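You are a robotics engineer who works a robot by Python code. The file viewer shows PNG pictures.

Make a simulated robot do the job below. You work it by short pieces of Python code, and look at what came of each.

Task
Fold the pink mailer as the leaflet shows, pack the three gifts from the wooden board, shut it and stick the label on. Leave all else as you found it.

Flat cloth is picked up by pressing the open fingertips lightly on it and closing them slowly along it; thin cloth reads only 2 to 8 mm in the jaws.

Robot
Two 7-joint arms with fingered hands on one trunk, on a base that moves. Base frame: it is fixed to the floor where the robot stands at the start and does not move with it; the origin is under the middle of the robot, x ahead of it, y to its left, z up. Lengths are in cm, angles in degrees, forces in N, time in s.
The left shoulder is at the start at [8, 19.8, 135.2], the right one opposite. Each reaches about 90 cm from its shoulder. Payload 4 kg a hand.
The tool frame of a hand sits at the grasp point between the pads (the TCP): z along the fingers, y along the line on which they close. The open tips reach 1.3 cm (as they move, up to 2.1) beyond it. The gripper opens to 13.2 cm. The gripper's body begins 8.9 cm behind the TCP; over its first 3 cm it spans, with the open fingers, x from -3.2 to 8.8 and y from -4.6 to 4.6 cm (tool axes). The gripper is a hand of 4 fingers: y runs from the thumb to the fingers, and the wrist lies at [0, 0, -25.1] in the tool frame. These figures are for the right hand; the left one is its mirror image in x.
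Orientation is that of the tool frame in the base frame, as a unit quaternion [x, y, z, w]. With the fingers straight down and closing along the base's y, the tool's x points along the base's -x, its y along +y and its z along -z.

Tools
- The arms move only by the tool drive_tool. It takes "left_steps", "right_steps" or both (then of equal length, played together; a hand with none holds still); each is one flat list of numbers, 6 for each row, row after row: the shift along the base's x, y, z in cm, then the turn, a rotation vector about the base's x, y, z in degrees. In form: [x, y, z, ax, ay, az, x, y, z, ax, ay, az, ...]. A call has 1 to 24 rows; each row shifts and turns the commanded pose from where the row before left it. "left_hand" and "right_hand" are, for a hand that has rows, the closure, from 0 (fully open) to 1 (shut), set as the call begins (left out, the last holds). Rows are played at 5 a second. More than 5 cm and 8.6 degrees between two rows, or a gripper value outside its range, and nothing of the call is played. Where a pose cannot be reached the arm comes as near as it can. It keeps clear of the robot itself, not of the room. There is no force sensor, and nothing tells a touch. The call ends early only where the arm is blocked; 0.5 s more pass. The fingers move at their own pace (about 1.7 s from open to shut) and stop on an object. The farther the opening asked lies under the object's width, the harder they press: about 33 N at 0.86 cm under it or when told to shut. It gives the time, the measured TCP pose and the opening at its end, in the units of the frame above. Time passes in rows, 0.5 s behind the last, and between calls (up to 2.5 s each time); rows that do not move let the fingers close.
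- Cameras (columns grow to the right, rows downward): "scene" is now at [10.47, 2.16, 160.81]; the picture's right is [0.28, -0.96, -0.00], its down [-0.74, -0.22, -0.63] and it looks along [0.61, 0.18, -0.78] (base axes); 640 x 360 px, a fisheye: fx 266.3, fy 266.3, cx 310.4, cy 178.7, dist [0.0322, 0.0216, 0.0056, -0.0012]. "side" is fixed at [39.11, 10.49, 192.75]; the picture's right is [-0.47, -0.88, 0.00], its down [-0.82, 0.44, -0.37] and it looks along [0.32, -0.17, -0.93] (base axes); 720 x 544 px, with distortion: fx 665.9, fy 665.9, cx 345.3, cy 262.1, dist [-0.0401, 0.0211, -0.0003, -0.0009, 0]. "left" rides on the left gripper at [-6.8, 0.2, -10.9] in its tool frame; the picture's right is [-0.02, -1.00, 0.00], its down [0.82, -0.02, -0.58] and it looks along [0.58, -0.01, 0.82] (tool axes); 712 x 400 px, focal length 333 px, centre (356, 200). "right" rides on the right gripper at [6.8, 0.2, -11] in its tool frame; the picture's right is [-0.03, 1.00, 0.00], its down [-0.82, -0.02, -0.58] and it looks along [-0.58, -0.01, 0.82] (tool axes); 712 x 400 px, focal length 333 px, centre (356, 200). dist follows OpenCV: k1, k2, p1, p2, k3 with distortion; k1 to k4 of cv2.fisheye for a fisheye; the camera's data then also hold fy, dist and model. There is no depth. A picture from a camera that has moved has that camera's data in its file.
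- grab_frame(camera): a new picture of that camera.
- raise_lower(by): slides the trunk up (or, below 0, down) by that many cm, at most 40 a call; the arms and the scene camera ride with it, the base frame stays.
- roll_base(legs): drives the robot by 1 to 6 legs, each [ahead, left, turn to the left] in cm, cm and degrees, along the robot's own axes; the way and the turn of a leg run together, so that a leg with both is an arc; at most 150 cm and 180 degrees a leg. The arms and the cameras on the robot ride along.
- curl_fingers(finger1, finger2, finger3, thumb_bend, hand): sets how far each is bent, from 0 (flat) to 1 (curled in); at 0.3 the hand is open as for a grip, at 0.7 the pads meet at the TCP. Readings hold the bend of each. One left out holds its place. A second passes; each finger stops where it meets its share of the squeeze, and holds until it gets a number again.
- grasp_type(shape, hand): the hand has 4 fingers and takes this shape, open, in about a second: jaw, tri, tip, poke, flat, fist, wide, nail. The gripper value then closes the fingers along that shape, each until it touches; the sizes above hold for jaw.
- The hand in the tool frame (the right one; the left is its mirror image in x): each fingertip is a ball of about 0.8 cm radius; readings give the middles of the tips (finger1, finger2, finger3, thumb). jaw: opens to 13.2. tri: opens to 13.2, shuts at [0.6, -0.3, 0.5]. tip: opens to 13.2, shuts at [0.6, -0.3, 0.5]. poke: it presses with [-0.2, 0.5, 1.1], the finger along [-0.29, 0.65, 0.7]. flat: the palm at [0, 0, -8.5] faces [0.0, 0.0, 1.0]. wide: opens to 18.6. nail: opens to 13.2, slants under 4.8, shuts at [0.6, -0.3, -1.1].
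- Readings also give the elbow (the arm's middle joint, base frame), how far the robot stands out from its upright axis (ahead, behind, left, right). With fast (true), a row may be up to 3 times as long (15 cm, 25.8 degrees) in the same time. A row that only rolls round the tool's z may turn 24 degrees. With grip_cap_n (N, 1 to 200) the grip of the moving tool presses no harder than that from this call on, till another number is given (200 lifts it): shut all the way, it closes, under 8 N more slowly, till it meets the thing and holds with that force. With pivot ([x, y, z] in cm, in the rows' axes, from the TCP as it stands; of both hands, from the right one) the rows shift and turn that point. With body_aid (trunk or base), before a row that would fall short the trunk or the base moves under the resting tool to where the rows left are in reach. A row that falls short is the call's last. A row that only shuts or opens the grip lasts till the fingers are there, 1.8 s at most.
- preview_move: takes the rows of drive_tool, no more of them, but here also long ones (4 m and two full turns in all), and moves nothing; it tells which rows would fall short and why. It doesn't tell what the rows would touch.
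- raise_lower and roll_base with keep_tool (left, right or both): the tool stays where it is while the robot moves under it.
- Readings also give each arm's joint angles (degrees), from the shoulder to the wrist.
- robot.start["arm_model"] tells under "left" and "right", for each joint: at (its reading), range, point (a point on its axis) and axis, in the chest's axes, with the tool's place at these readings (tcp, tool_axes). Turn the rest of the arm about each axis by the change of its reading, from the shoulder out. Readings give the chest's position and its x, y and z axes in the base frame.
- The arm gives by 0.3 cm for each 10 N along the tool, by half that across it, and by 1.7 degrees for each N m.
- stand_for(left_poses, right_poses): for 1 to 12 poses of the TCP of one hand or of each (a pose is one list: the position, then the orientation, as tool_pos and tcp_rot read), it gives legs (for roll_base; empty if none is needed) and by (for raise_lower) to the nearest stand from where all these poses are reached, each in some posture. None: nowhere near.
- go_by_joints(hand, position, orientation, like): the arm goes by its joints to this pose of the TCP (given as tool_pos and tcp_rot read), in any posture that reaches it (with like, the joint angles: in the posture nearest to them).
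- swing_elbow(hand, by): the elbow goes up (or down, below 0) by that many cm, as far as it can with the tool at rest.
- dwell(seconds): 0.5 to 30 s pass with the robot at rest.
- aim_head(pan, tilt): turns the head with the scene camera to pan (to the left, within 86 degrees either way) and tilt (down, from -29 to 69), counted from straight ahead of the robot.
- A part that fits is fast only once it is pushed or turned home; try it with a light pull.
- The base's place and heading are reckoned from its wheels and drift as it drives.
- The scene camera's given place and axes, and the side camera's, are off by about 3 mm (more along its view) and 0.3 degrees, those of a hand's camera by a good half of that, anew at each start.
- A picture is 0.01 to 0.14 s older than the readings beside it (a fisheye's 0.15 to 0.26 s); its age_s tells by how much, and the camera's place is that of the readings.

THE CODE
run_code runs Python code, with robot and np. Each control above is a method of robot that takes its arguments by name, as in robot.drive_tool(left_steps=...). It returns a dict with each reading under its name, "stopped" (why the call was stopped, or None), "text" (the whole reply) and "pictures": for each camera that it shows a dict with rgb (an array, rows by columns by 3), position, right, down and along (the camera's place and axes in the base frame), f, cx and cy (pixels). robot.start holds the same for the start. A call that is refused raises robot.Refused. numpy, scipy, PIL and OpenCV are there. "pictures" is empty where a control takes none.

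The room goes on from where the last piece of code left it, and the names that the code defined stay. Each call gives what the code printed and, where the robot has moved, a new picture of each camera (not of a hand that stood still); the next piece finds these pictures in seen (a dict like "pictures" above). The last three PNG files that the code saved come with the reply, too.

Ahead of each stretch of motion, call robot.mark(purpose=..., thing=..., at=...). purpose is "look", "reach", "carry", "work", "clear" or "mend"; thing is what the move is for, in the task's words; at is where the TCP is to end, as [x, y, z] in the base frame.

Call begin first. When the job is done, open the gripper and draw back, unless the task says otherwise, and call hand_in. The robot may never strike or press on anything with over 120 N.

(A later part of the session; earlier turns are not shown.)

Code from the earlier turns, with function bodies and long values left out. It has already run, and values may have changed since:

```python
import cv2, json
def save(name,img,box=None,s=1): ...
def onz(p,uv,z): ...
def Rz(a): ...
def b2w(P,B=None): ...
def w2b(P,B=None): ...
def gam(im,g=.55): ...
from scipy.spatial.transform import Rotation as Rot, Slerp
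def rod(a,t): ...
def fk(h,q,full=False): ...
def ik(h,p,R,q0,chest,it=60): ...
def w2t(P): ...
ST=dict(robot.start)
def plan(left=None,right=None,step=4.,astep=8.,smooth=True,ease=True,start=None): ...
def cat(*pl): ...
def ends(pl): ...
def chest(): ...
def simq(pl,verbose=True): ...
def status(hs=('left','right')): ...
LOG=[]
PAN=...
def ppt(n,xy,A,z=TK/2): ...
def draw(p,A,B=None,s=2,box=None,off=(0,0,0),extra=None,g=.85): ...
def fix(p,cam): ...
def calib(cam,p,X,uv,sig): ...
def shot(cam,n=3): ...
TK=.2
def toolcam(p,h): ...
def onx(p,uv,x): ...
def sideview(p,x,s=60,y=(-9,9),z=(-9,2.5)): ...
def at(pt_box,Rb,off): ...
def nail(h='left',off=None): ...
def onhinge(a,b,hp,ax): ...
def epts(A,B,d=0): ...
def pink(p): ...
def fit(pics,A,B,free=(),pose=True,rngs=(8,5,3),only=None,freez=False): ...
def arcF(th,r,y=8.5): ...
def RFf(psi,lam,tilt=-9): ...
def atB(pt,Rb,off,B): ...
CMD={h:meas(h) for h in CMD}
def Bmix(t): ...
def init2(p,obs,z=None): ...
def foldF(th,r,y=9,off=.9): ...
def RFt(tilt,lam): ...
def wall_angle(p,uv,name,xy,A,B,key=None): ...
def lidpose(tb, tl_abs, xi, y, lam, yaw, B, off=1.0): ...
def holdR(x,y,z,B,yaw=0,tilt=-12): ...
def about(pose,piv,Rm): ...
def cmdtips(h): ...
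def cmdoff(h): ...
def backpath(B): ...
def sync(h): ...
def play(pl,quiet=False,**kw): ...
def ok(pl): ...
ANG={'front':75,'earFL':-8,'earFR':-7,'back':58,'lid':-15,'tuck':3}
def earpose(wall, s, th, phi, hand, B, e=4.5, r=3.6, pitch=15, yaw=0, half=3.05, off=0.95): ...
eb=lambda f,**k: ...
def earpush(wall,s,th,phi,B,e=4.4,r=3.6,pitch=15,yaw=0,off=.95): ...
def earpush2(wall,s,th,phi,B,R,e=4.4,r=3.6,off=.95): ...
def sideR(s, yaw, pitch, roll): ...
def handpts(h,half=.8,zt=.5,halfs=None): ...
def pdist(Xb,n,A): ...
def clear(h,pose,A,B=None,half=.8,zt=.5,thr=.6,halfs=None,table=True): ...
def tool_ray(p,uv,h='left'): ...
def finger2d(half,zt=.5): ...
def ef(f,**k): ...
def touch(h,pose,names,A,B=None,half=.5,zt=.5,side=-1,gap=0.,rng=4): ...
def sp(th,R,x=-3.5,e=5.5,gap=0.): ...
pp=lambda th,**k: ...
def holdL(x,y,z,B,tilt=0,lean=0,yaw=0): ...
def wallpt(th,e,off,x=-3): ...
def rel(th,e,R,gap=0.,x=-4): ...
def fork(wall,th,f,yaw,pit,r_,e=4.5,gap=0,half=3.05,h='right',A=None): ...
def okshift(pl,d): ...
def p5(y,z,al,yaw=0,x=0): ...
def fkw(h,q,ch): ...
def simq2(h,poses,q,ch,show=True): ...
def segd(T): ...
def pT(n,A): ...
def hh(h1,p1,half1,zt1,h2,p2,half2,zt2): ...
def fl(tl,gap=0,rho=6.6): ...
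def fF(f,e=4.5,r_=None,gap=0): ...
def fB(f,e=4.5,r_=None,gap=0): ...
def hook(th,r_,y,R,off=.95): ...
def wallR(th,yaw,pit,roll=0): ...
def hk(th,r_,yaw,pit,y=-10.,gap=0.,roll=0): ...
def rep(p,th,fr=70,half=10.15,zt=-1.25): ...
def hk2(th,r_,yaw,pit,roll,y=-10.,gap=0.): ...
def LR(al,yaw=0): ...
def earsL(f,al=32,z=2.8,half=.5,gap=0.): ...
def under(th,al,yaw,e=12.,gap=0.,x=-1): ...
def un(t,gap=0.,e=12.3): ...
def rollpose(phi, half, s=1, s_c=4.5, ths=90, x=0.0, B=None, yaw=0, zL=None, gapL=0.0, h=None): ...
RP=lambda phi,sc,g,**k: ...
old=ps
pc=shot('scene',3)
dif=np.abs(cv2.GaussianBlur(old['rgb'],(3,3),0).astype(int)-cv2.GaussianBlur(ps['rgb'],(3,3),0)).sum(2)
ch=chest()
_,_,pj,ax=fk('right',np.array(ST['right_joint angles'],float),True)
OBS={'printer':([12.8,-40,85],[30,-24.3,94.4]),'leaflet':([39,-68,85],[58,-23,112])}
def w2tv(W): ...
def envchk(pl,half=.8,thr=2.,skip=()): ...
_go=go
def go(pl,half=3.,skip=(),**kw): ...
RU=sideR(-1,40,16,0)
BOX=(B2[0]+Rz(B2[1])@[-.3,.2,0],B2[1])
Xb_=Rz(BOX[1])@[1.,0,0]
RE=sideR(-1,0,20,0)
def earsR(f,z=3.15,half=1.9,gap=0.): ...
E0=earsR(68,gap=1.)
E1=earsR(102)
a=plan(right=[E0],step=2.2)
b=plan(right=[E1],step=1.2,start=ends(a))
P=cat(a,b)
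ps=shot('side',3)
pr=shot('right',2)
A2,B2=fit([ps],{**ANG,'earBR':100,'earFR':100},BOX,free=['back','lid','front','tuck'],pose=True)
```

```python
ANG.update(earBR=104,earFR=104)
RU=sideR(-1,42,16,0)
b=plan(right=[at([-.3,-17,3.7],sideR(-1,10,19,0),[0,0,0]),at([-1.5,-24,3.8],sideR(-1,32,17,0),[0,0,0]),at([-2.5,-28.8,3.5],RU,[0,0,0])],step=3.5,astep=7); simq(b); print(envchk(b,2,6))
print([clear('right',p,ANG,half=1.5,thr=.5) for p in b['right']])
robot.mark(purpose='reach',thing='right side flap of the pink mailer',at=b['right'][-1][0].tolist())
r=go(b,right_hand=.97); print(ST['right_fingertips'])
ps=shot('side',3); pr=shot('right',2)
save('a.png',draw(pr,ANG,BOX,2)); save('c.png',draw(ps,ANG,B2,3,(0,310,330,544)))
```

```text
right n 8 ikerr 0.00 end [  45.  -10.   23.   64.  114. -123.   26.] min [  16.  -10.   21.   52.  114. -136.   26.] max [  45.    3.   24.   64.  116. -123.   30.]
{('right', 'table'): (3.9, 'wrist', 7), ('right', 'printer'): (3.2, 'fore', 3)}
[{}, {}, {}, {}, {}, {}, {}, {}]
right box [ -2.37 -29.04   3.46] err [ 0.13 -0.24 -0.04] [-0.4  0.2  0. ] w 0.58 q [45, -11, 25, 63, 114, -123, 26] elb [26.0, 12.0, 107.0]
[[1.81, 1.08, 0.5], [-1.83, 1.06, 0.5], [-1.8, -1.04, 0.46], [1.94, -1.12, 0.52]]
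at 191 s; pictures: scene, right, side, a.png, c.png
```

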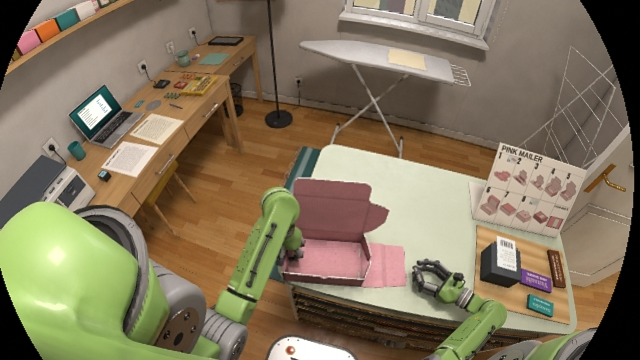

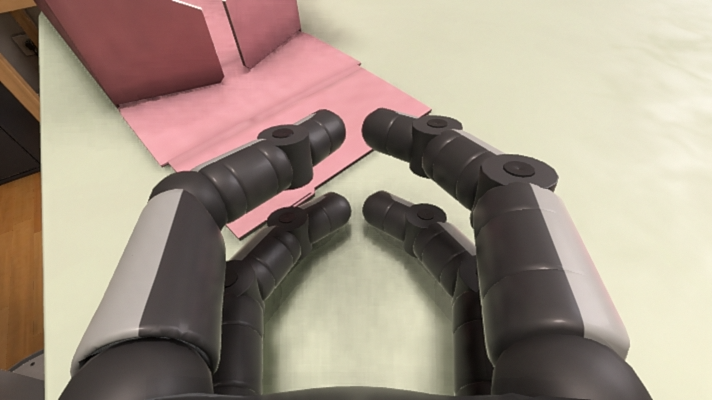

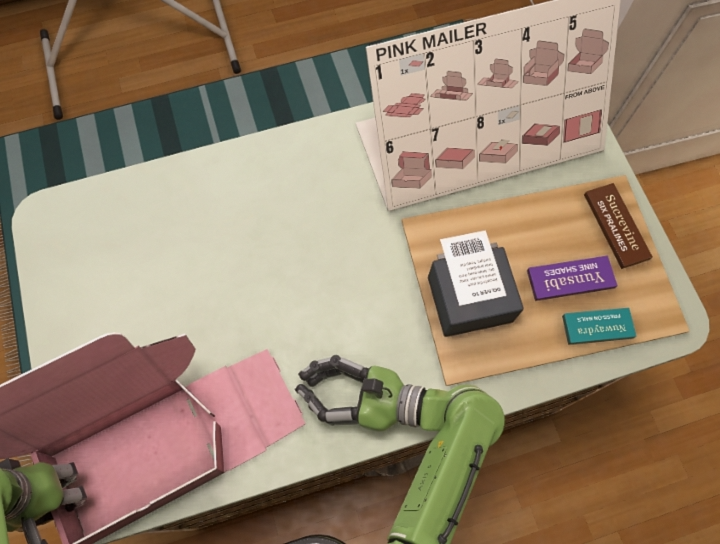

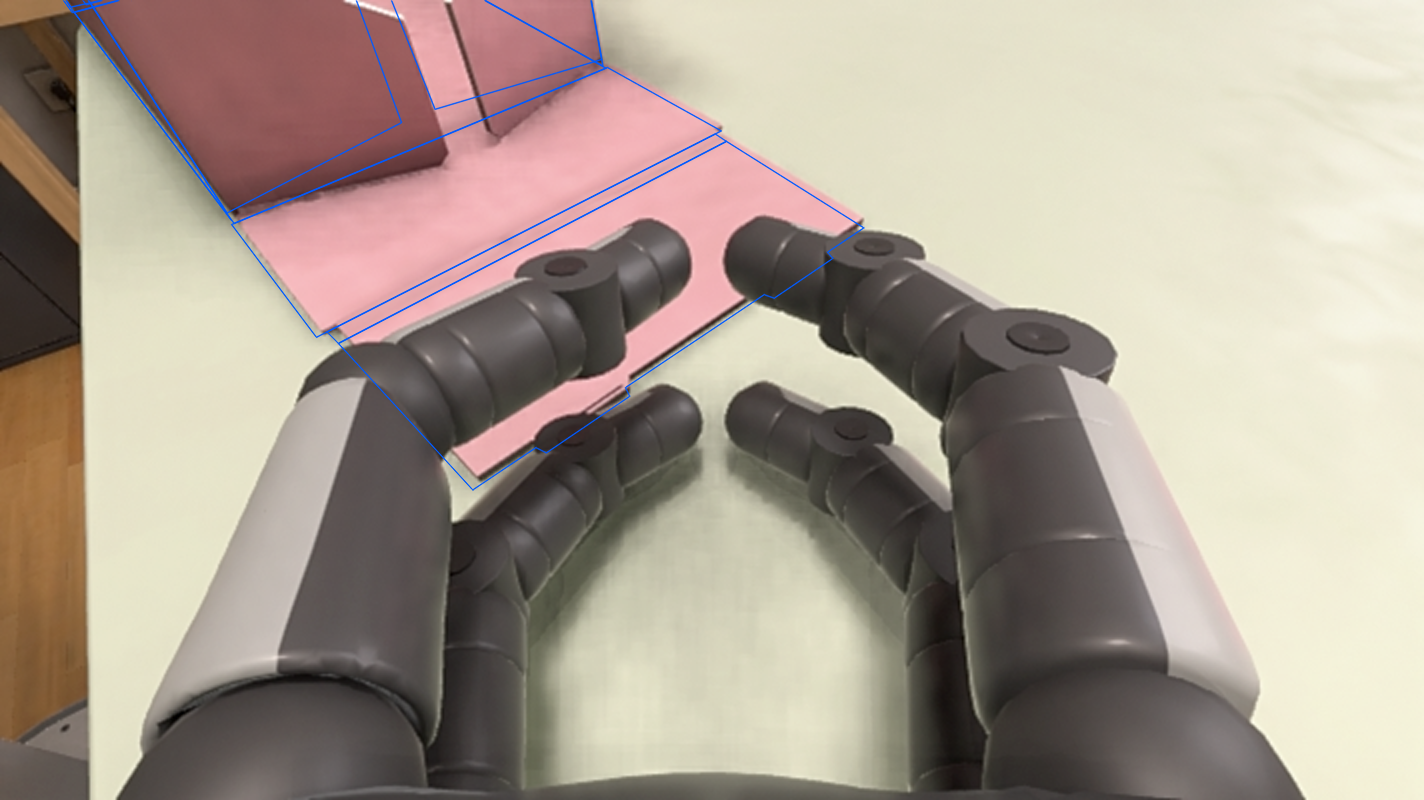

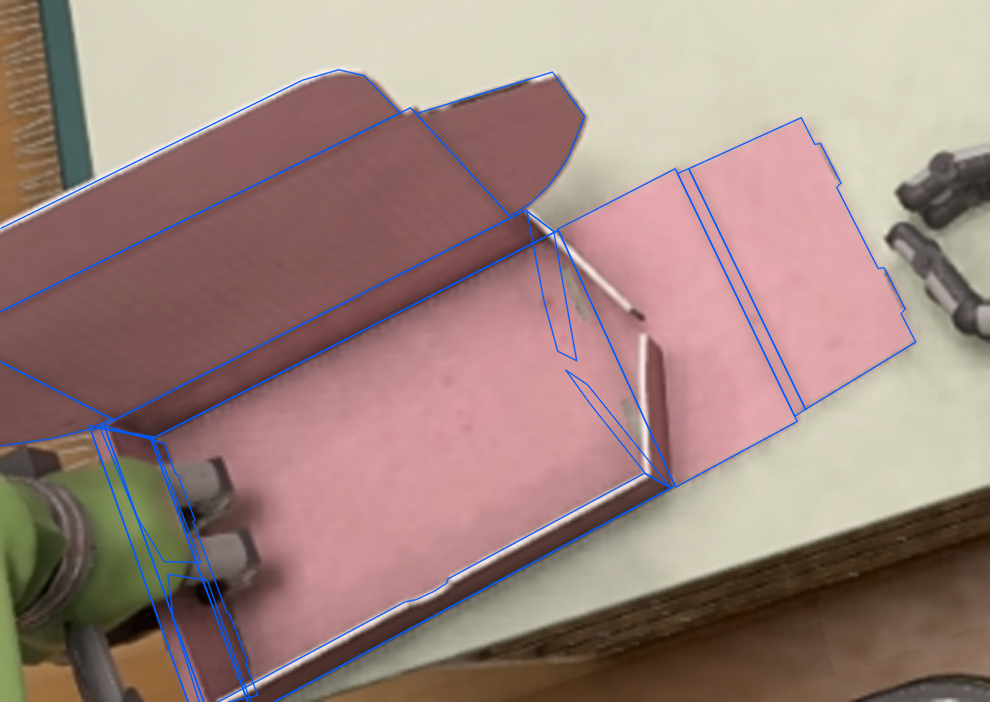

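```python
ANG.update(earBR=70,earFR=69)
def pT(n,A):
    par,hp,ax,_=PAN[n]
    if par is None:
        R=np.eye(3); t=np.zeros(3)
        if A.get('tilt',0):
            R=rod(np.array([0,1.,0]),np.radians(A['tilt'])); c=np.array([7.52,0,0]); t=c-R@c
        if A.get('roll',0):
            R=rod(np.array([-1.,0,0]),np.radians(A['roll'])); c=np.array([0,11.7,0]); t=c-R@c
        return R,t
    R0_,t0=pT(par,A); Ri=rod(np.array([ax[0],ax[1],0.]),np.radians(A.get(n,0))); c=np.array([hp[0],hp[1],TK/2])
    return R0_@Ri,t0+R0_@(c-Ri@c)
PL0=CMD['left']; piv=b2w([0,11.7,0])
tl=lambda be: about(PL0,piv,Rot.from_rotvec(-np.radians(be)*Xb_).as_matrix())
a=plan(left=[tl(7),tl(14)],astep=3.5); simq(a)
robot.mark(purpose='work',thing='pink mailer: tip it to free the right flap',at=a['left'][-1][0].tolist())
r=go(a)
ps=shot('side',3); pr=shot('right',2)
A2,_=fit([ps,pr],{**ANG,'roll':12},BOX,free=['roll','sideR'],pose=False)
print(ppt('innerR',[0,-26.2],A2).round(2))
save('a.png',draw(pr,A2,BOX,2)); save('c.png',draw(ps,A2,BOX,3,(0,310,330,544)))
```

```text
left n 5 ikerr 0.00 end [   9.  -38.   61.   79.   59. -126.  -41.] min [  -2.  -38.   61.   78.   48. -128.  -41.] max [   9.  -37.   62.   79.   59. -126.  -30.]
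left box [1.00e-02 1.24e+01 3.89e+00] err [-0.07  0.04  0.09] [ 0.2  0.  -0.1] w 1.14 q [9, -38, 61, 79, 59, -126, -41] elb [30.0, 54.0, 112.0]
fit n [90, 22] med 0.28 dpose [ 0. -0.  0.] 0.0 {'roll': np.float64(12.4), 'sideR': np.float64(0.9)}
[[  0.   -25.24   8.46]]
at 193 s; pictures: scene, left, side, a.png, c.png
```

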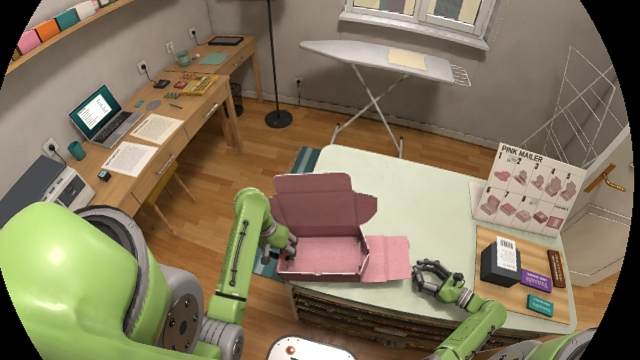

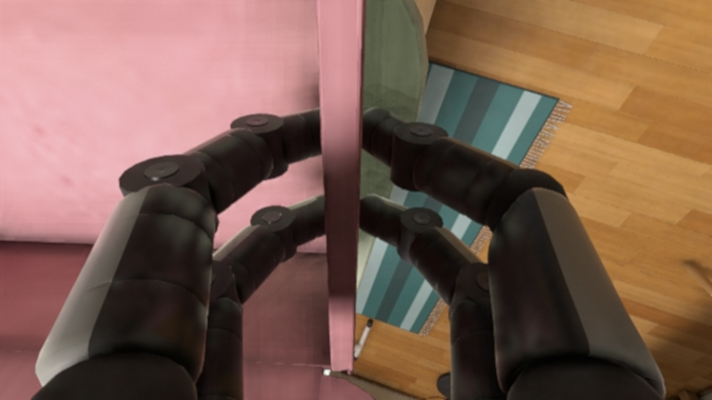

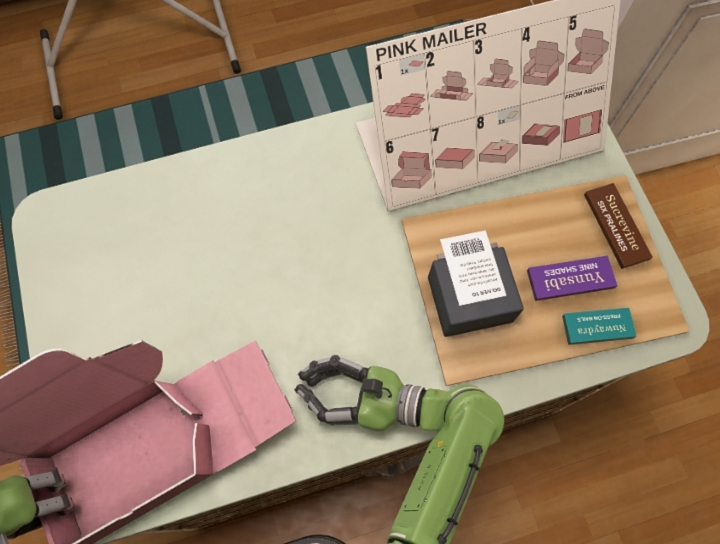

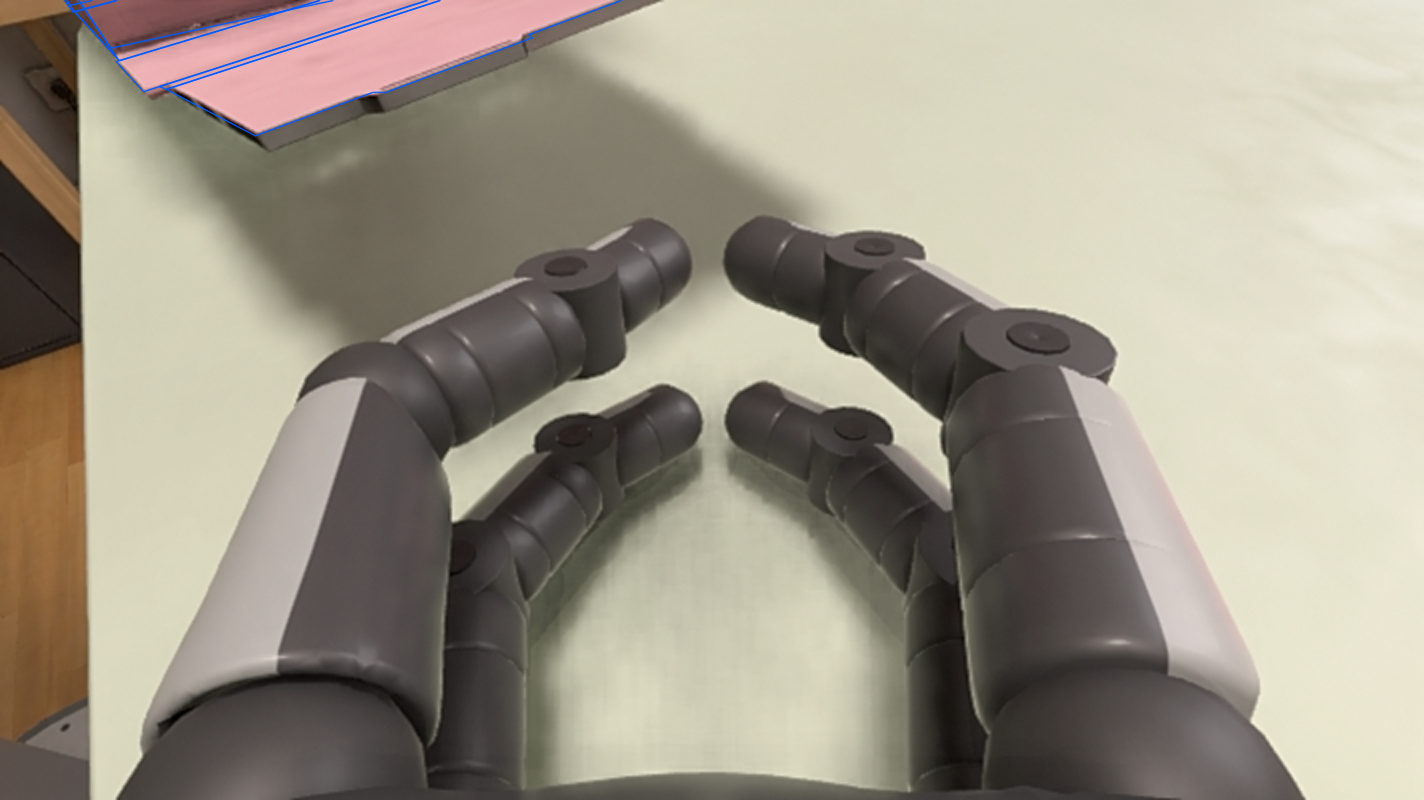

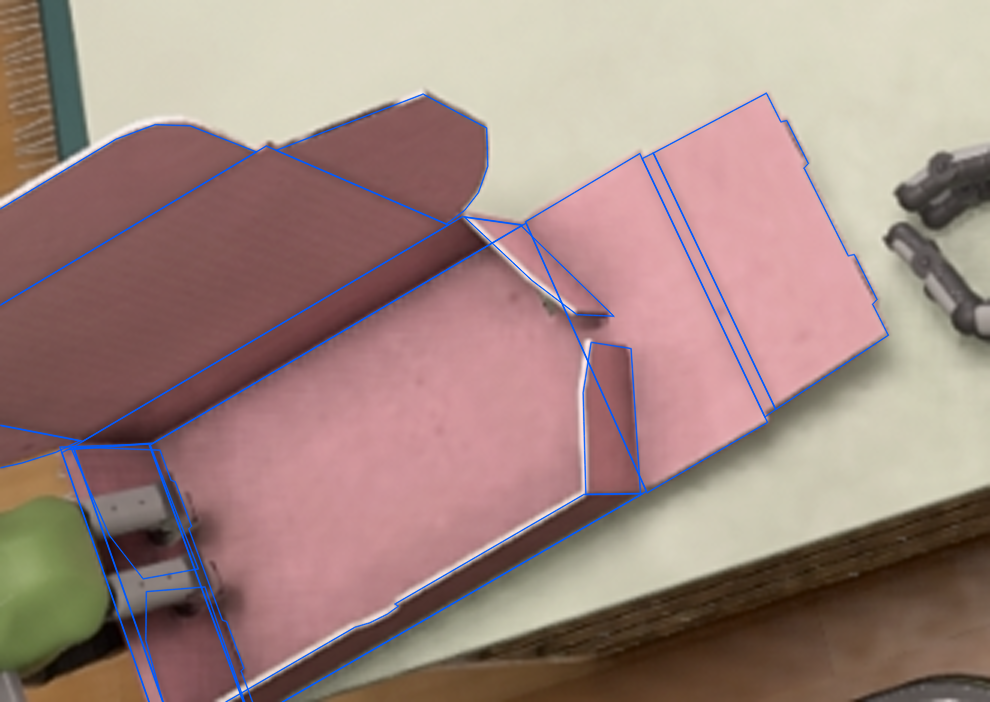

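```python
import inspect
ps=shot('side',3); pr=shot('right',2); pl_=shot('left',2)
At={**ANG,'roll':12.4}
save('a.png',draw(ps,At,BOX,s=2,box=(60,60,560,544)))
save('b.png',draw(pr,At,BOX,s=1.5))
save('c.png',draw(pl_,At,BOX,s=1.5))
status()
```

```text
(p, A, B=None, s=2, box=None, off=(0, 0, 0), extra=None, g=0.85)
left box [1.00e-02 1.24e+01 3.89e+00] err [-0.07  0.04  0.09] [ 0.2  0.  -0.1] w 1.14 q [9, -38, 61, 79, 59, -126, -41] elb [30.0, 54.0, 112.0]
right box [ -2.37 -29.     3.47] err [ 0.13 -0.2  -0.03] [-0.4  0.1 -0. ] w 0.58 q [45, -11, 25, 63, 114, -123, 26] elb [26.0, 12.0, 107.0]
at 193 s; pictures: a.png, b.png, c.png
```

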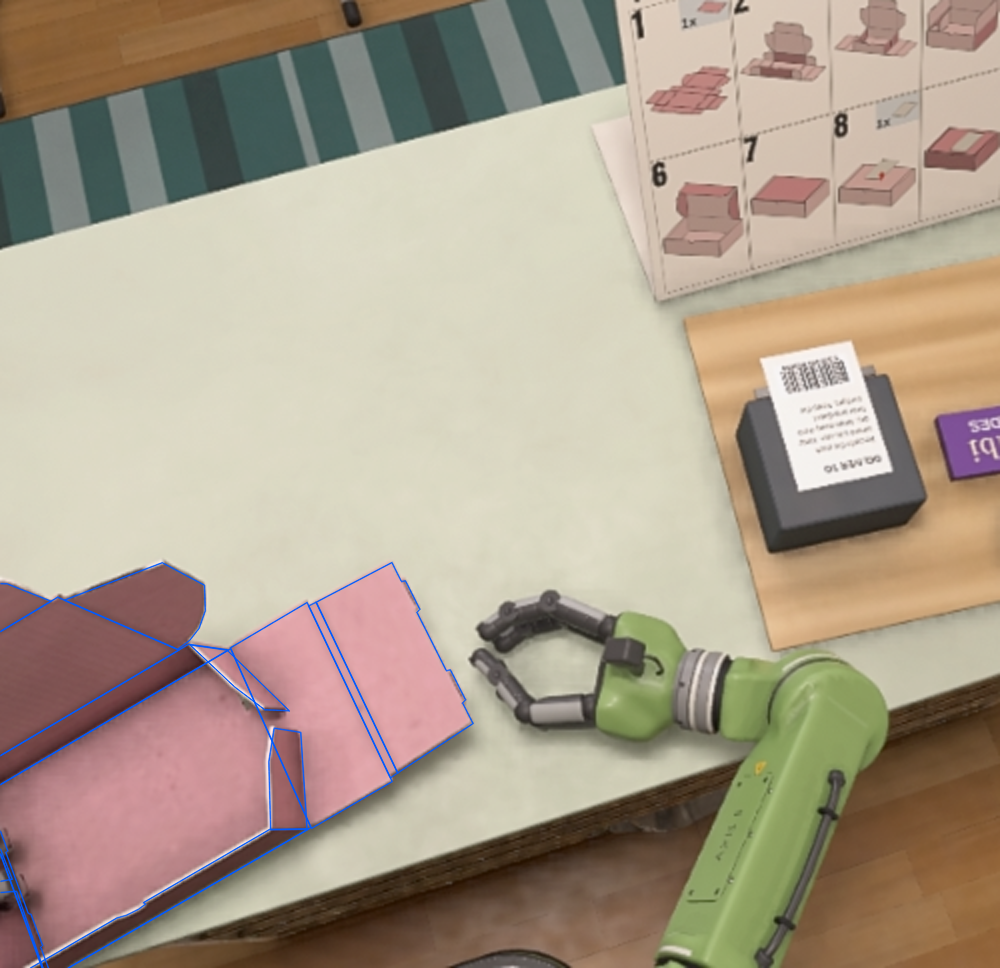

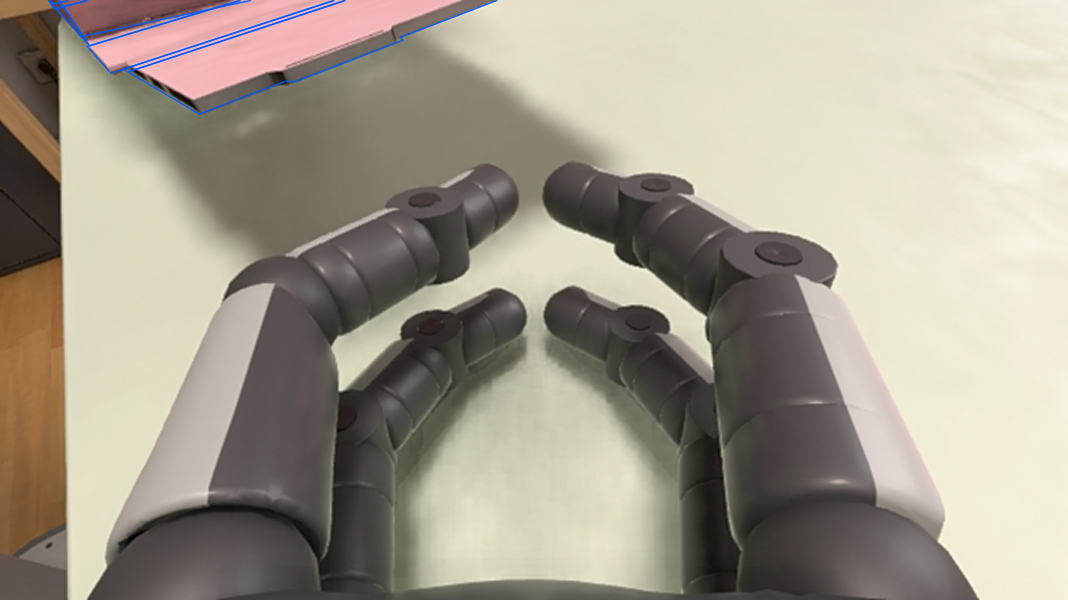

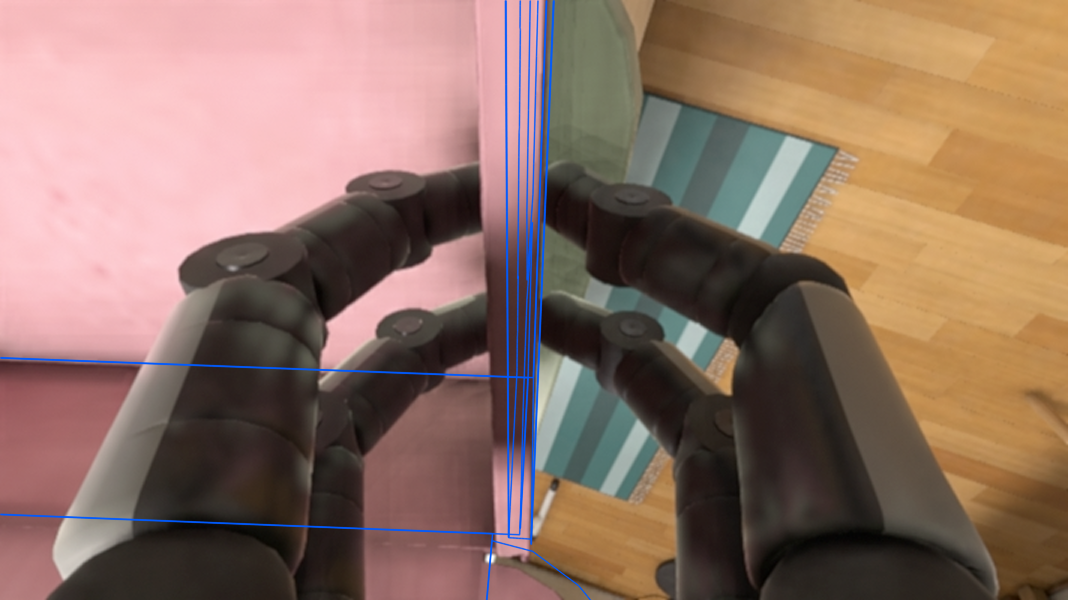

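```python
for y in(-24,-23,-22):
    P=atB([-1.5,y,3.3],RU,[0,0,0],BOX); print(y,clear('right',P,At,half=1.1,thr=1.5),envchk({'right':[P]},1.1,thr=4))
    for th in range(20,45,1):
        c=clear('right',P,{**ANG,'sideR':th},half=1.1,thr=0.0,table=False)
        if not c: print('  rests at',th); break
# left hold for the ears
for al in(10,17,24):
    PLe=atB([0,-1.5,1.25],LR(al),[0,-7.4,.5],BOX)
    W=PLe[0]+np.array([[-1.8,7.4,.5],[1.8,7.4,.5],[-1.8,-7.4,.5],[1.8,-7.4,.5]])@PLe[1].T
    print(al,w2b(W).round(1).tolist(), w2b(PLe[0]).round(1))
    print(clear('left',PLe,{**ANG,'sideR':28,'front':83},half=7.4,thr=1.2))
    for hf in(4,3,2,1):
        hs={'f1':(hf,.5),'f2':(hf,.5)}
        t=w2b(PLe[0]+PLe[1]@[0,hf,.5]).round(1)
        for th in range(40,95,2):
            c=clear('left',PLe,{**ANG,'sideR':th,'earFR':130,'earBR':130},half=7.4,halfs=hs,thr=0.0,table=False)
            if any(k in c for k in('sideR','innerR','spineR')): break
        print('  half',hf,'tip',t,'flap touches at',th,c)
```

```text
-24 {'innerR': ('thp', 0.6), 'TABLE': ('f2T', 0.6)} {('right', 'table'): (3.7, 'wrist', 0)}
  rests at 32
-23 {'innerR': ('thp', 0.4), 'TABLE': ('f2T', 0.6)} {('right', 'table'): (3.7, 'wrist', 0)}
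  rests at 34
-22 {'spineR': ('thm', 1.5), 'innerR': ('thp', 0.2), 'TABLE': ('f2T', 0.6)} {('right', 'table'): (3.7, 'wrist', 0)}
  rests at 37
10 [[-1.8, -16.1, 3.8], [1.8, -16.1, 3.8], [-1.8, -1.5, 1.2], [1.8, -1.5, 1.2]] [ 0.  -8.7  3. ]
{'floor': ('f3T', 0.2), 'earFR': ('f1m', 0.6), 'sideR': ('f1T', 0.3), 'spineR': ('f1T', 0.8), 'TABLE': ('f3T', 0.4)}
  half 4 tip [ -0.  -12.7   3.2] flap touches at 56 {'sideR': ('f2T', -0.1)}
  half 3 tip [  0.  -11.7   3.1] flap touches at 66 {'sideR': ('f1m', -0.2)}
  half 2 tip [  0.  -10.8   2.9] flap touches at 74 {'sideR': ('f2m', -0.1)}
  half 1 tip [ 0.  -9.8  2.7] flap touches at 80 {'sideR': ('f1m', -0.1), 'spineR': ('f1p', -0.2), 'innerR': ('f1p', -0.2)}
17 [[-1.8, -15.7, 5.6], [1.8, -15.7, 5.6], [-1.8, -1.5, 1.2], [1.8, -1.5, 1.2]] [-0.  -8.4  3.9]
{'floor': ('f3T', 0.2), 'earFR': ('f1d', 0.6), 'earBR': ('f2d', 1.2), 'TABLE': ('f3T', 0.4)}
  half 4 tip [ -0.  -12.4   4.6] flap touches at 70 {'sideR': ('f1T', -0.1)}
  half 3 tip [ -0.  -11.4   4.3] flap touches at 76 {'sideR': ('f1m', -0.2), 'spineR': ('f1m', -0.0)}
  half 2 tip [ -0.  -10.5   4. ] flap touches at 82 {'sideR': ('f1m', -0.1), 'spineR': ('f1m', -0.0), 'innerR': ('f1m', -0.0)}
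  half 1 tip [-0.  -9.5  3.7] flap touches at 86 {'innerR': ('f2p', -0.0)}
24 [[-1.8, -15.0, 7.3], [1.8, -15.0, 7.3], [-1.8, -1.5, 1.2], [1.8, -1.5, 1.2]] [-0.  -8.1  4.7]
{'floor': ('f3T', 0.2), 'earFR': ('f1T', 0.8), 'TABLE': ('f3T', 0.4)}
  half 4 tip [ -0.  -11.9   5.9] flap touches at 78 {'sideR': ('f1T', -0.0)}
  half 3 tip [ -0.  -11.    5.5] flap touches at 84 {'sideR': ('f1m', -0.1), 'spineR': ('f1m', -0.2), 'innerR': ('f1m', -0.2)}
  half 2 tip [ -0.  -10.1   5.1] flap touches at 90 {'sideR': ('f2m', -0.2), 'spineR': ('f2m', -0.2), 'innerR': ('f2m', -0.2)}
  half 1 tip [-0.  -9.2  4.7] flap touches at 94 {'spineR': ('f1m', -0.0), 'innerR': ('f2p', -0.4)}
at 193 s; pictures: none, as the robot has not moved
```

```python
for x in(-1.5,0.5,2.5):
  for y in(-27,-26,-25,-24):
    P=atB([x,y,3.15],RU,[0,0,0],BOX)
    last=None
    for th in range(50,10,-1):
        c=clear('right',P,{**ANG,'sideR':th},half=1.1,thr=0.0,table=False)
        if c: last=(th,c); break
    Pp,Rr,N=handpts('right',1.1,.5); W=w2b(P[0]+Pp@P[1].T)
    if last:
        R_,t_=pT('innerR',{**ANG,'sideR':last[0]}); L=(W-t_)@R_; i=(pdist(W,'innerR',{**ANG,'sideR':last[0]})-Rr).argmin()
        print(x,y,last,'contact at flat coords',L[i].round(1),clear('right',P,At,half=1.1,thr=1.))
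    else: print(x,y,None)
```

```text
-1.5 -27 (23, {'innerR': ('thm', -0.2)}) contact at flat coords [ -3.9 -26.4  -0.7] {'TABLE': ('f2T', 0.5)}
-1.5 -26 (25, {'innerR': ('thm', -0.2)}) contact at flat coords [ -5.5 -26.2  -0.6] {'TABLE': ('f2T', 0.5)}
-1.5 -25 (28, {'innerR': ('thp', -0.1)}) contact at flat coords [ -7.1 -26.   -0.8] {'innerR': ('thp', 1.0), 'TABLE': ('f2T', 0.5)}
-1.5 -24 (30, {'innerR': ('thp', -0.1)}) contact at flat coords [ -7.1 -25.1  -0.8] {'innerR': ('thp', 0.8), 'TABLE': ('f2T', 0.5)}
0.5 -27 (23, {'innerR': ('thm', -0.1)}) contact at flat coords [ -2.7 -26.8  -0.6] {'TABLE': ('f2T', 0.5)}
0.5 -26 (26, {'innerR': ('thm', -0.0)}) contact at flat coords [ -4.3 -26.6  -0.8] {'TABLE': ('f2T', 0.5)}
0.5 -25 (28, {'innerR': ('thp', -0.1)}) contact at flat coords [ -5.1 -26.   -0.8] {'innerR': ('thp', 0.9), 'TABLE': ('f2T', 0.5)}
0.5 -24 (30, {'innerR': ('thp', -0.1)}) contact at flat coords [ -5.1 -25.1  -0.8] {'innerR': ('thp', 0.5), 'TABLE': ('f2T', 0.5)}
2.5 -27 (23, {'innerR': ('thm', -0.1)}) contact at flat coords [  0.1 -26.4  -0.7] {'TABLE': ('f2T', 0.5)}
2.5 -26 (25, {'innerR': ('thm', -0.2)}) contact at flat coords [ -1.5 -26.2  -0.6] {'TABLE': ('f2T', 0.5)}
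2.5 -25 (28, {'innerR': ('thp', -0.1)}) contact at flat coords [ -3.1 -26.   -0.8] {'innerR': ('thp', 0.9), 'TABLE': ('f2T', 0.5)}
2.5 -24 (30, {'innerR': ('thp', -0.1)}) contact at flat coords [ -3.1 -25.1  -0.8] {'innerR': ('thp', 0.5), 'TABLE': ('f2T', 0.5)}
at 193 s; pictures: none, as the robot has not moved
```

```python
PRc=atB([-1.0,-23.6,3.2],RU,[0,0,0],BOX)
print(clear('right',PRc,At,half=1.1,thr=1.))
robot.mark(purpose='reach',thing='right side wall of the mailer',at=PRc[0].round(1).tolist())
r=go(plan(right=[PRc],step=2.5),half=1.1)
pr=shot('right',2); save('b.png',draw(pr,At,BOX,s=1.5))
```

```text
{'innerR': ('thp', 0.5), 'TABLE': ('f2T', 0.5)}
right box [ -1.09 -23.67   3.17] err [-0.09 -0.07 -0.03] [-0.4  0.2  0.1] w 0.58 q [38, -17, 25, 69, 110, -112, 22] elb [24.0, 15.0, 107.0]
at 194 s; pictures: scene, right, side, b.png
```

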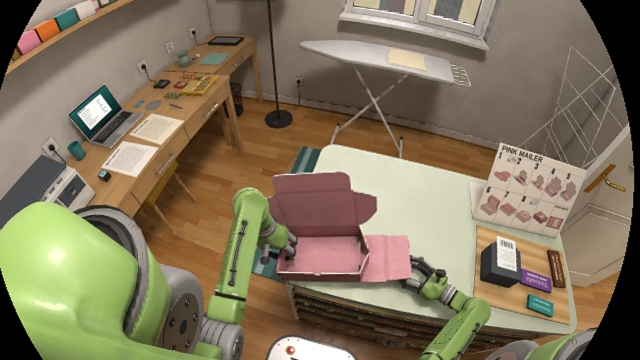

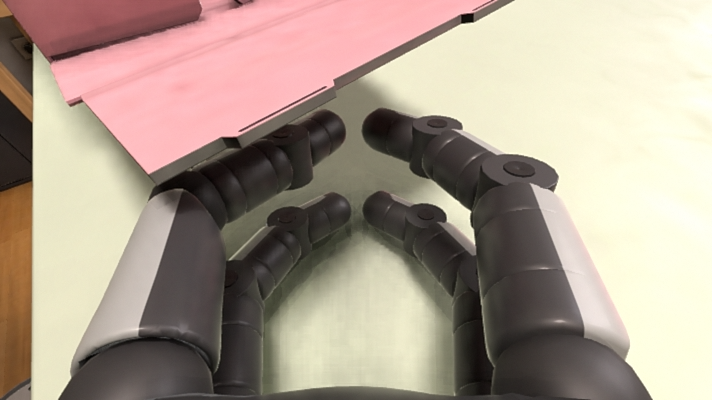

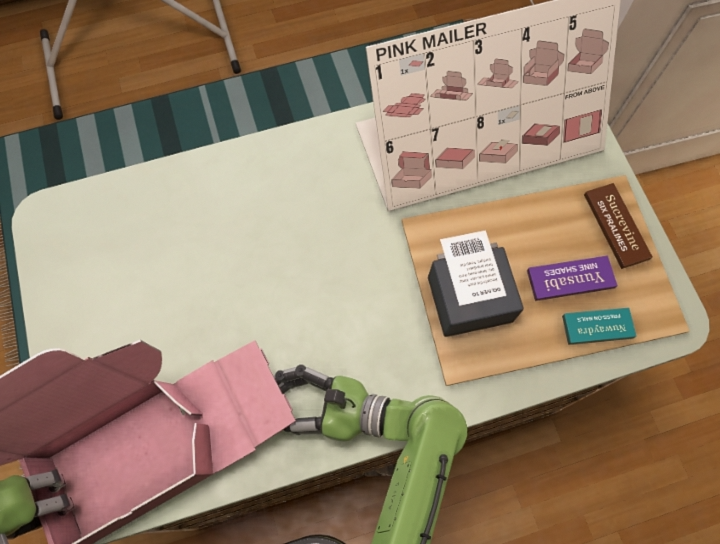

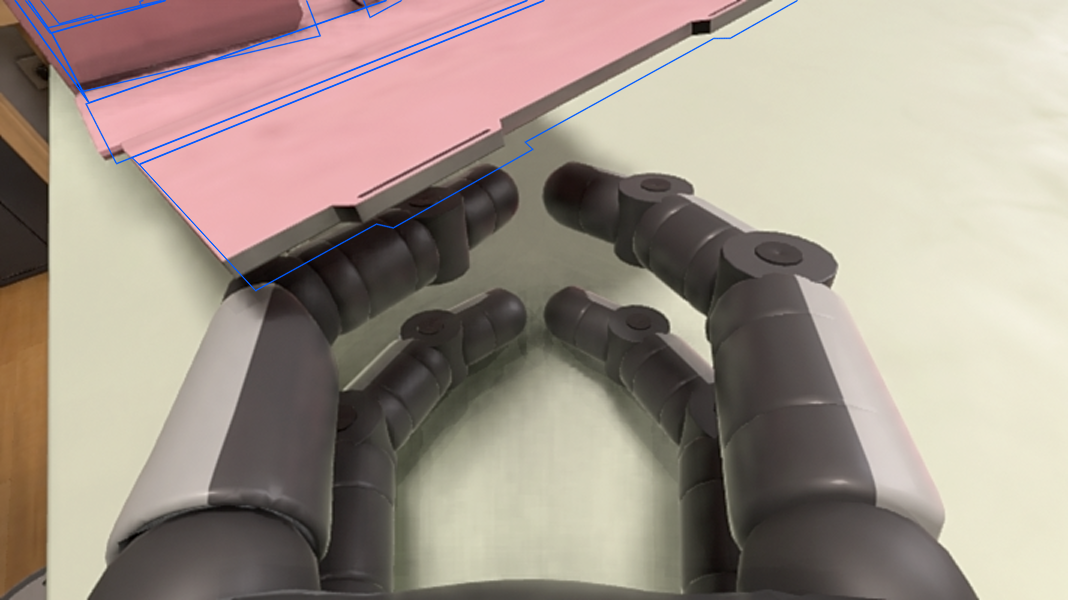

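```python
PLe=atB([0,-1.5,1.25],LR(17),[0,-7.4,.5],BOX)
up=lambda P,d: (P[0]+np.array([0,0,d]),P[1])
bk=lambda P,d: (P[0]-P[1][:,2]*d,P[1])
p0={'left':[tl(12.5),tl(11),tl(10.5)]}
p1=plan(left=[bk(tl(10.5),5),atB([0,13.0,13.0],LR(14),[0,0,0],BOX),atB([0,5,14.2],LR(16),[0,0,0],BOX),up(PLe,9.5)],start=ends(p0),step=4)
A10={**ANG,'roll':10.5,'front':83}
for i,P in enumerate(p1['left']):
    print(i,w2b(P[0]).round(1),clear('left',P,A10,half=min(7.4,2.5+i*.8),thr=1.))
simq(cat(p0,p1)); print(ok(cat(p0,p1)))
```

```text
0 [ 0.1 12.6  5.7] {}
1 [ 0.1 13.   9.5] {}
2 [-0.  12.7 13.3] {}
3 [-0.   8.9 14. ] {}
4 [-0.   5.1 14.2] {}
5 [-0.   1.2 14.2] {}
6 [-0.  -2.7 14. ] {}
7 [-0.  -6.5 13.7] {}
8 [-0.  -8.4 13.4] {}
left n 12 ikerr 0.02 end [ -24.  -29.   75.   65.   60. -128.   -6.] min [ -24.  -46.   61.   65.   55. -144.  -40.] max [  10.  -29.   82.   79.   73. -126.   -6.]
True
at 194 s; pictures: scene, side
```

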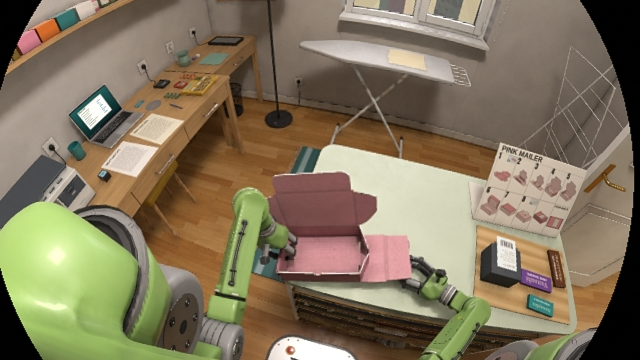

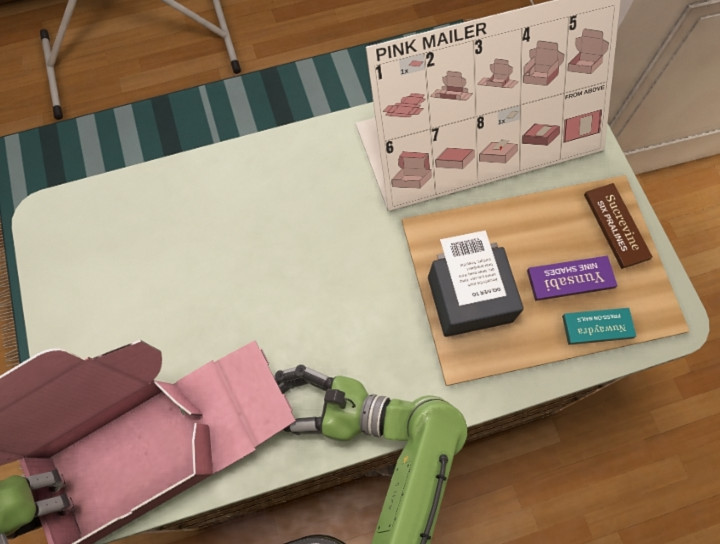

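```python
PRd=atB([4.6,-23.6,3.2],RU,[0,0,0],BOX); PRm=atB([1.8,-23.6,3.2],RU,[0,0,0],BOX)
print(clear('right',PRd,At,half=1.1,thr=1.))
p0={'left':[tl(14),tl(13.5),tl(12),tl(10.5),tl(9.5)],'right':[PRm,PRd,PRd,PRd,PRd]}
robot.mark(purpose='work',thing='right side wall of the mailer',at=PRd[0].round(1).tolist())
r=go(p0,half=1.1)
if not r['bad']:
    p1=plan(left=[bk(tl(9.5),5),atB([0,13.0,13.0],LR(14),[0,0,0],BOX),atB([0,5,14.2],LR(16),[0,0,0],BOX),up(PLe,9.5)],step=4)
    p1={'left':[CMD['left']]*2+p1['left']}
    robot.mark(purpose='reach',thing='right ears of the mailer',at=p1['left'][-1][0].round(1).tolist())
    r=go(p1,half=7.4,left_hand=0,grip_cap_n=200)
ps=shot('side',3); pr=shot('right',2); pl_=shot('left',2)
A10={**ANG,'roll':9.5,'front':83}
save('a.png',draw(ps,A10,BOX,s=2,box=(0,300,420,544)))
save('b.png',draw(pr,A10,BOX,s=1.5))
save('c.png',draw(pl_,A10,BOX,s=1.5))
```

```text
{'innerR': ('thp', 0.3), 'TABLE': ('f2T', 0.5)}
left box [ 0.38 11.91  3.81] err [ 0.3  -0.14 -0.03] [-0.3  0.  -0.1] w 1.13 q [5, -38, 61, 79, 55, -126, -37] elb [30.0, 54.0, 112.0]
right box [  4.25 -23.74   3.04] err [-0.35 -0.14 -0.16] [-0.2 -0.   0.2] w 0.58 q [30, -9, 22, 63, 107, -103, 19] elb [27.0, 12.0, 107.0]
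left box [-0.04 -8.3  13.42] err [-0.04  0.13  0.03] [ 0.3 -0.   0. ] w 13.16 q [-24, -24, 66, 73, 64, -134, -1] elb [36.0, 50.0, 114.0]
at 200 s; pictures: scene, right, left, side, a.png, b.png, c.png
```

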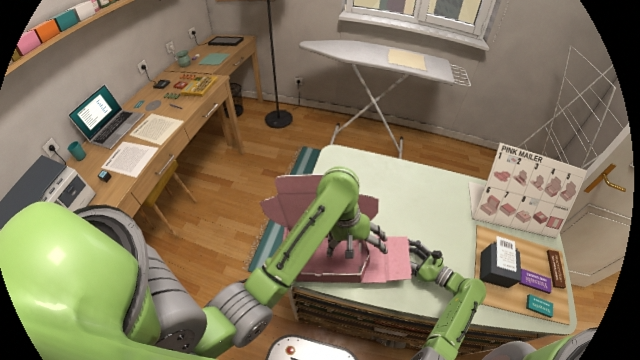

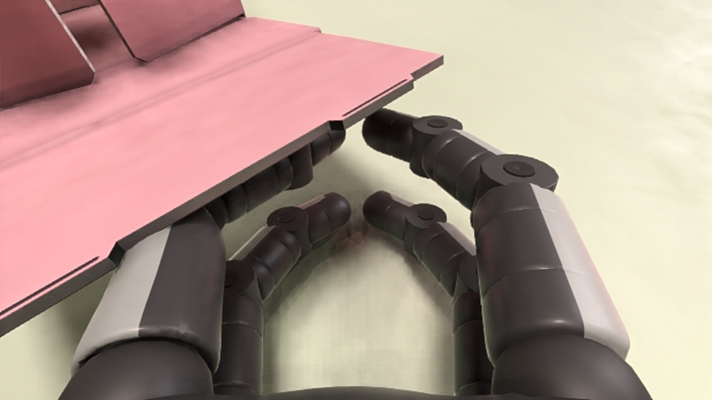

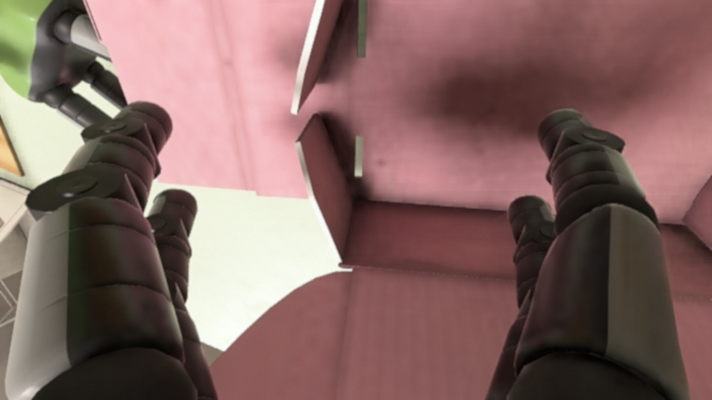

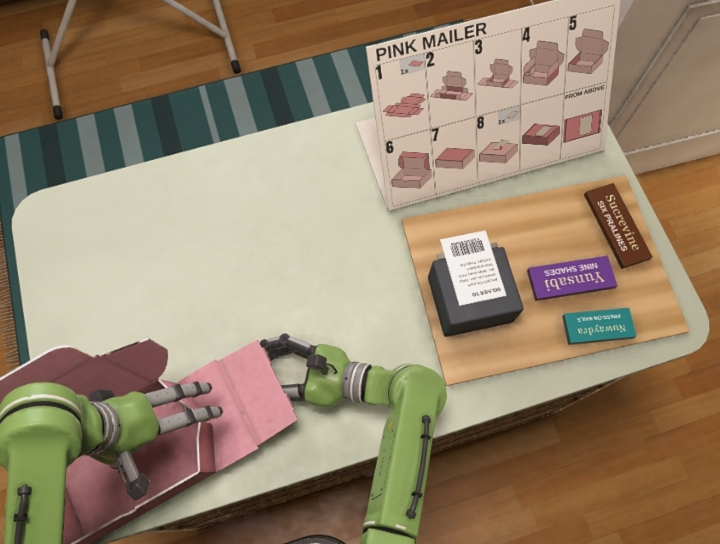

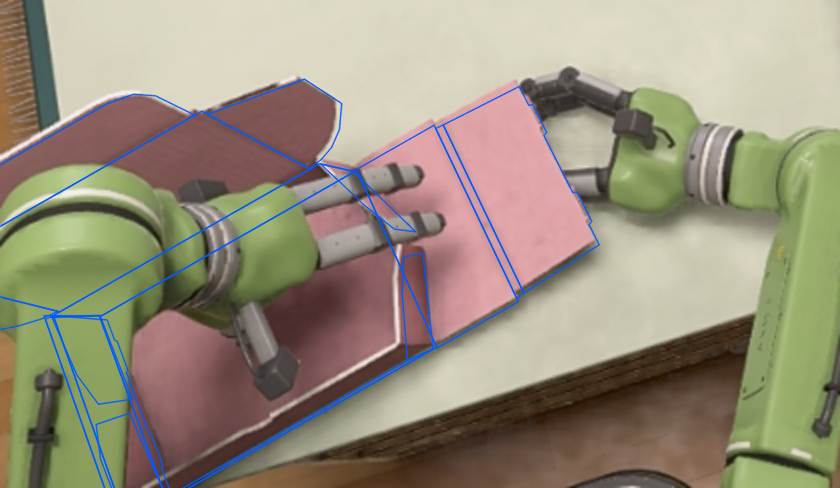

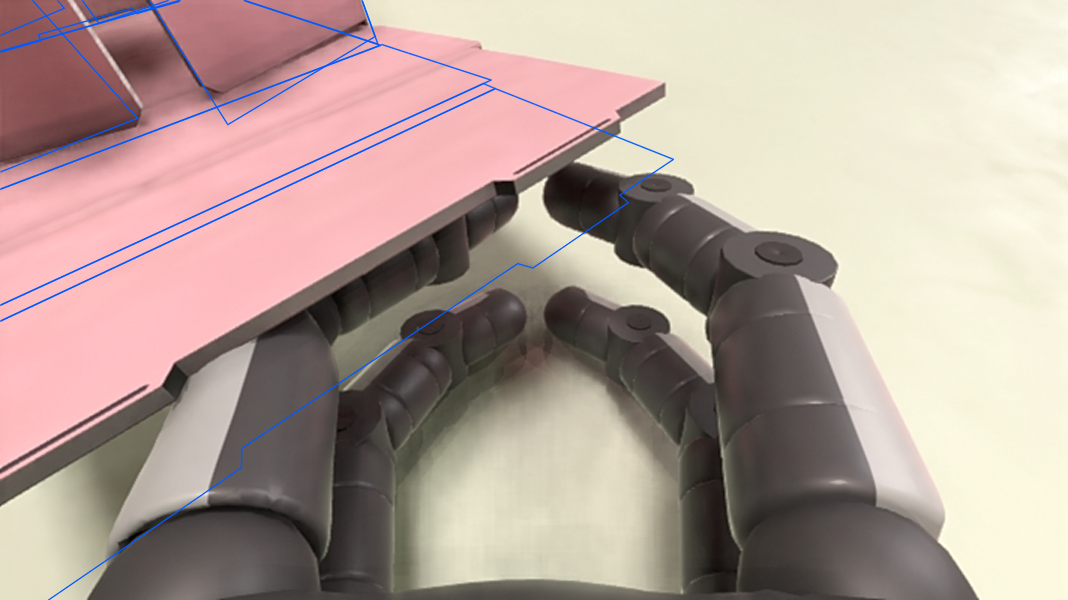

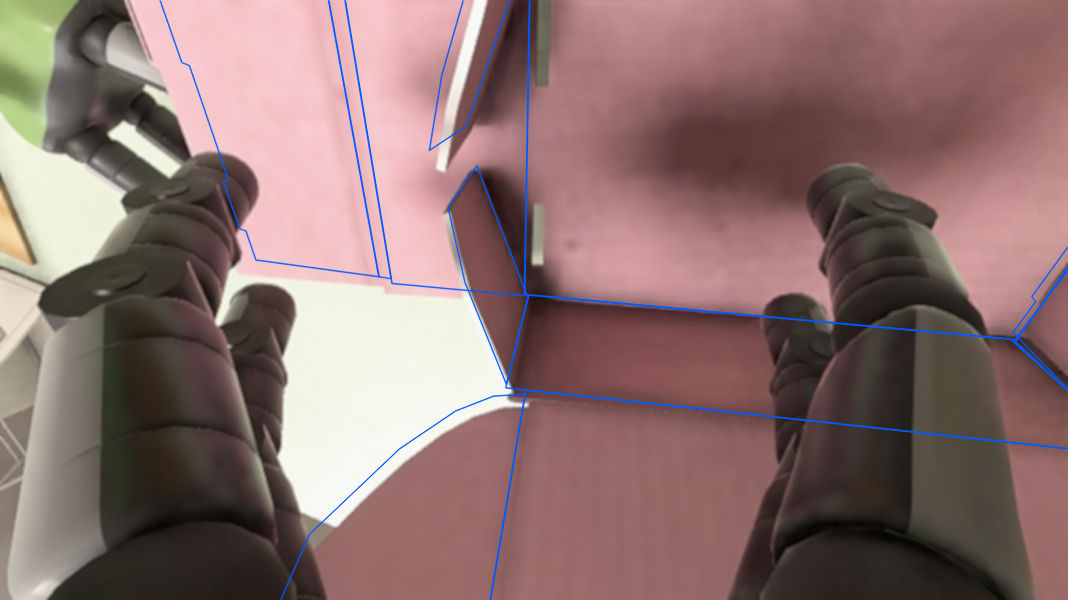

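```python
A0={**ANG,'roll':9.5,'front':87,'back':88,'sideR':4,'earFR':73,'earBR':72}
A1,B1=fit([ps,pl_,pr],A0,BOX,free=['roll','sideR','front','back','earFR','earBR','lid'])
A2,B2=fit([pl_,pr],A1,B1,free=['roll','sideR','back','earFR','earBR','front'])
save('a.png',draw(ps,A1,B1,s=2,box=(0,300,420,544)))
save('b.png',draw(pr,A1,B1,s=1.5))
save('c.png',draw(pl_,A1,B1,s=1.5))
```

```text
fit n [84, 48, 17] med 0.29 dpose [-0.01 -0.31  0.  ] 0.43 {'roll': np.float64(11.1), 'sideR': np.float64(1.7), 'front': np.float64(103.6), 'back': np.float64(90.8), 'earFR': np.float64(67.3), 'earBR': np.float64(76.4), 'lid': np.float64(-9.3)}
fit n [46, 26] med 0.22 dpose [-0.55  0.31 -0.  ] 0.33 {'roll': np.float64(11.5), 'sideR': np.float64(1.4), 'back': np.float64(91.8), 'earFR': np.float64(65.2), 'earBR': np.float64(71.8), 'front': np.float64(106.9)}
at 200 s; pictures: a.png, b.png, c.png
```

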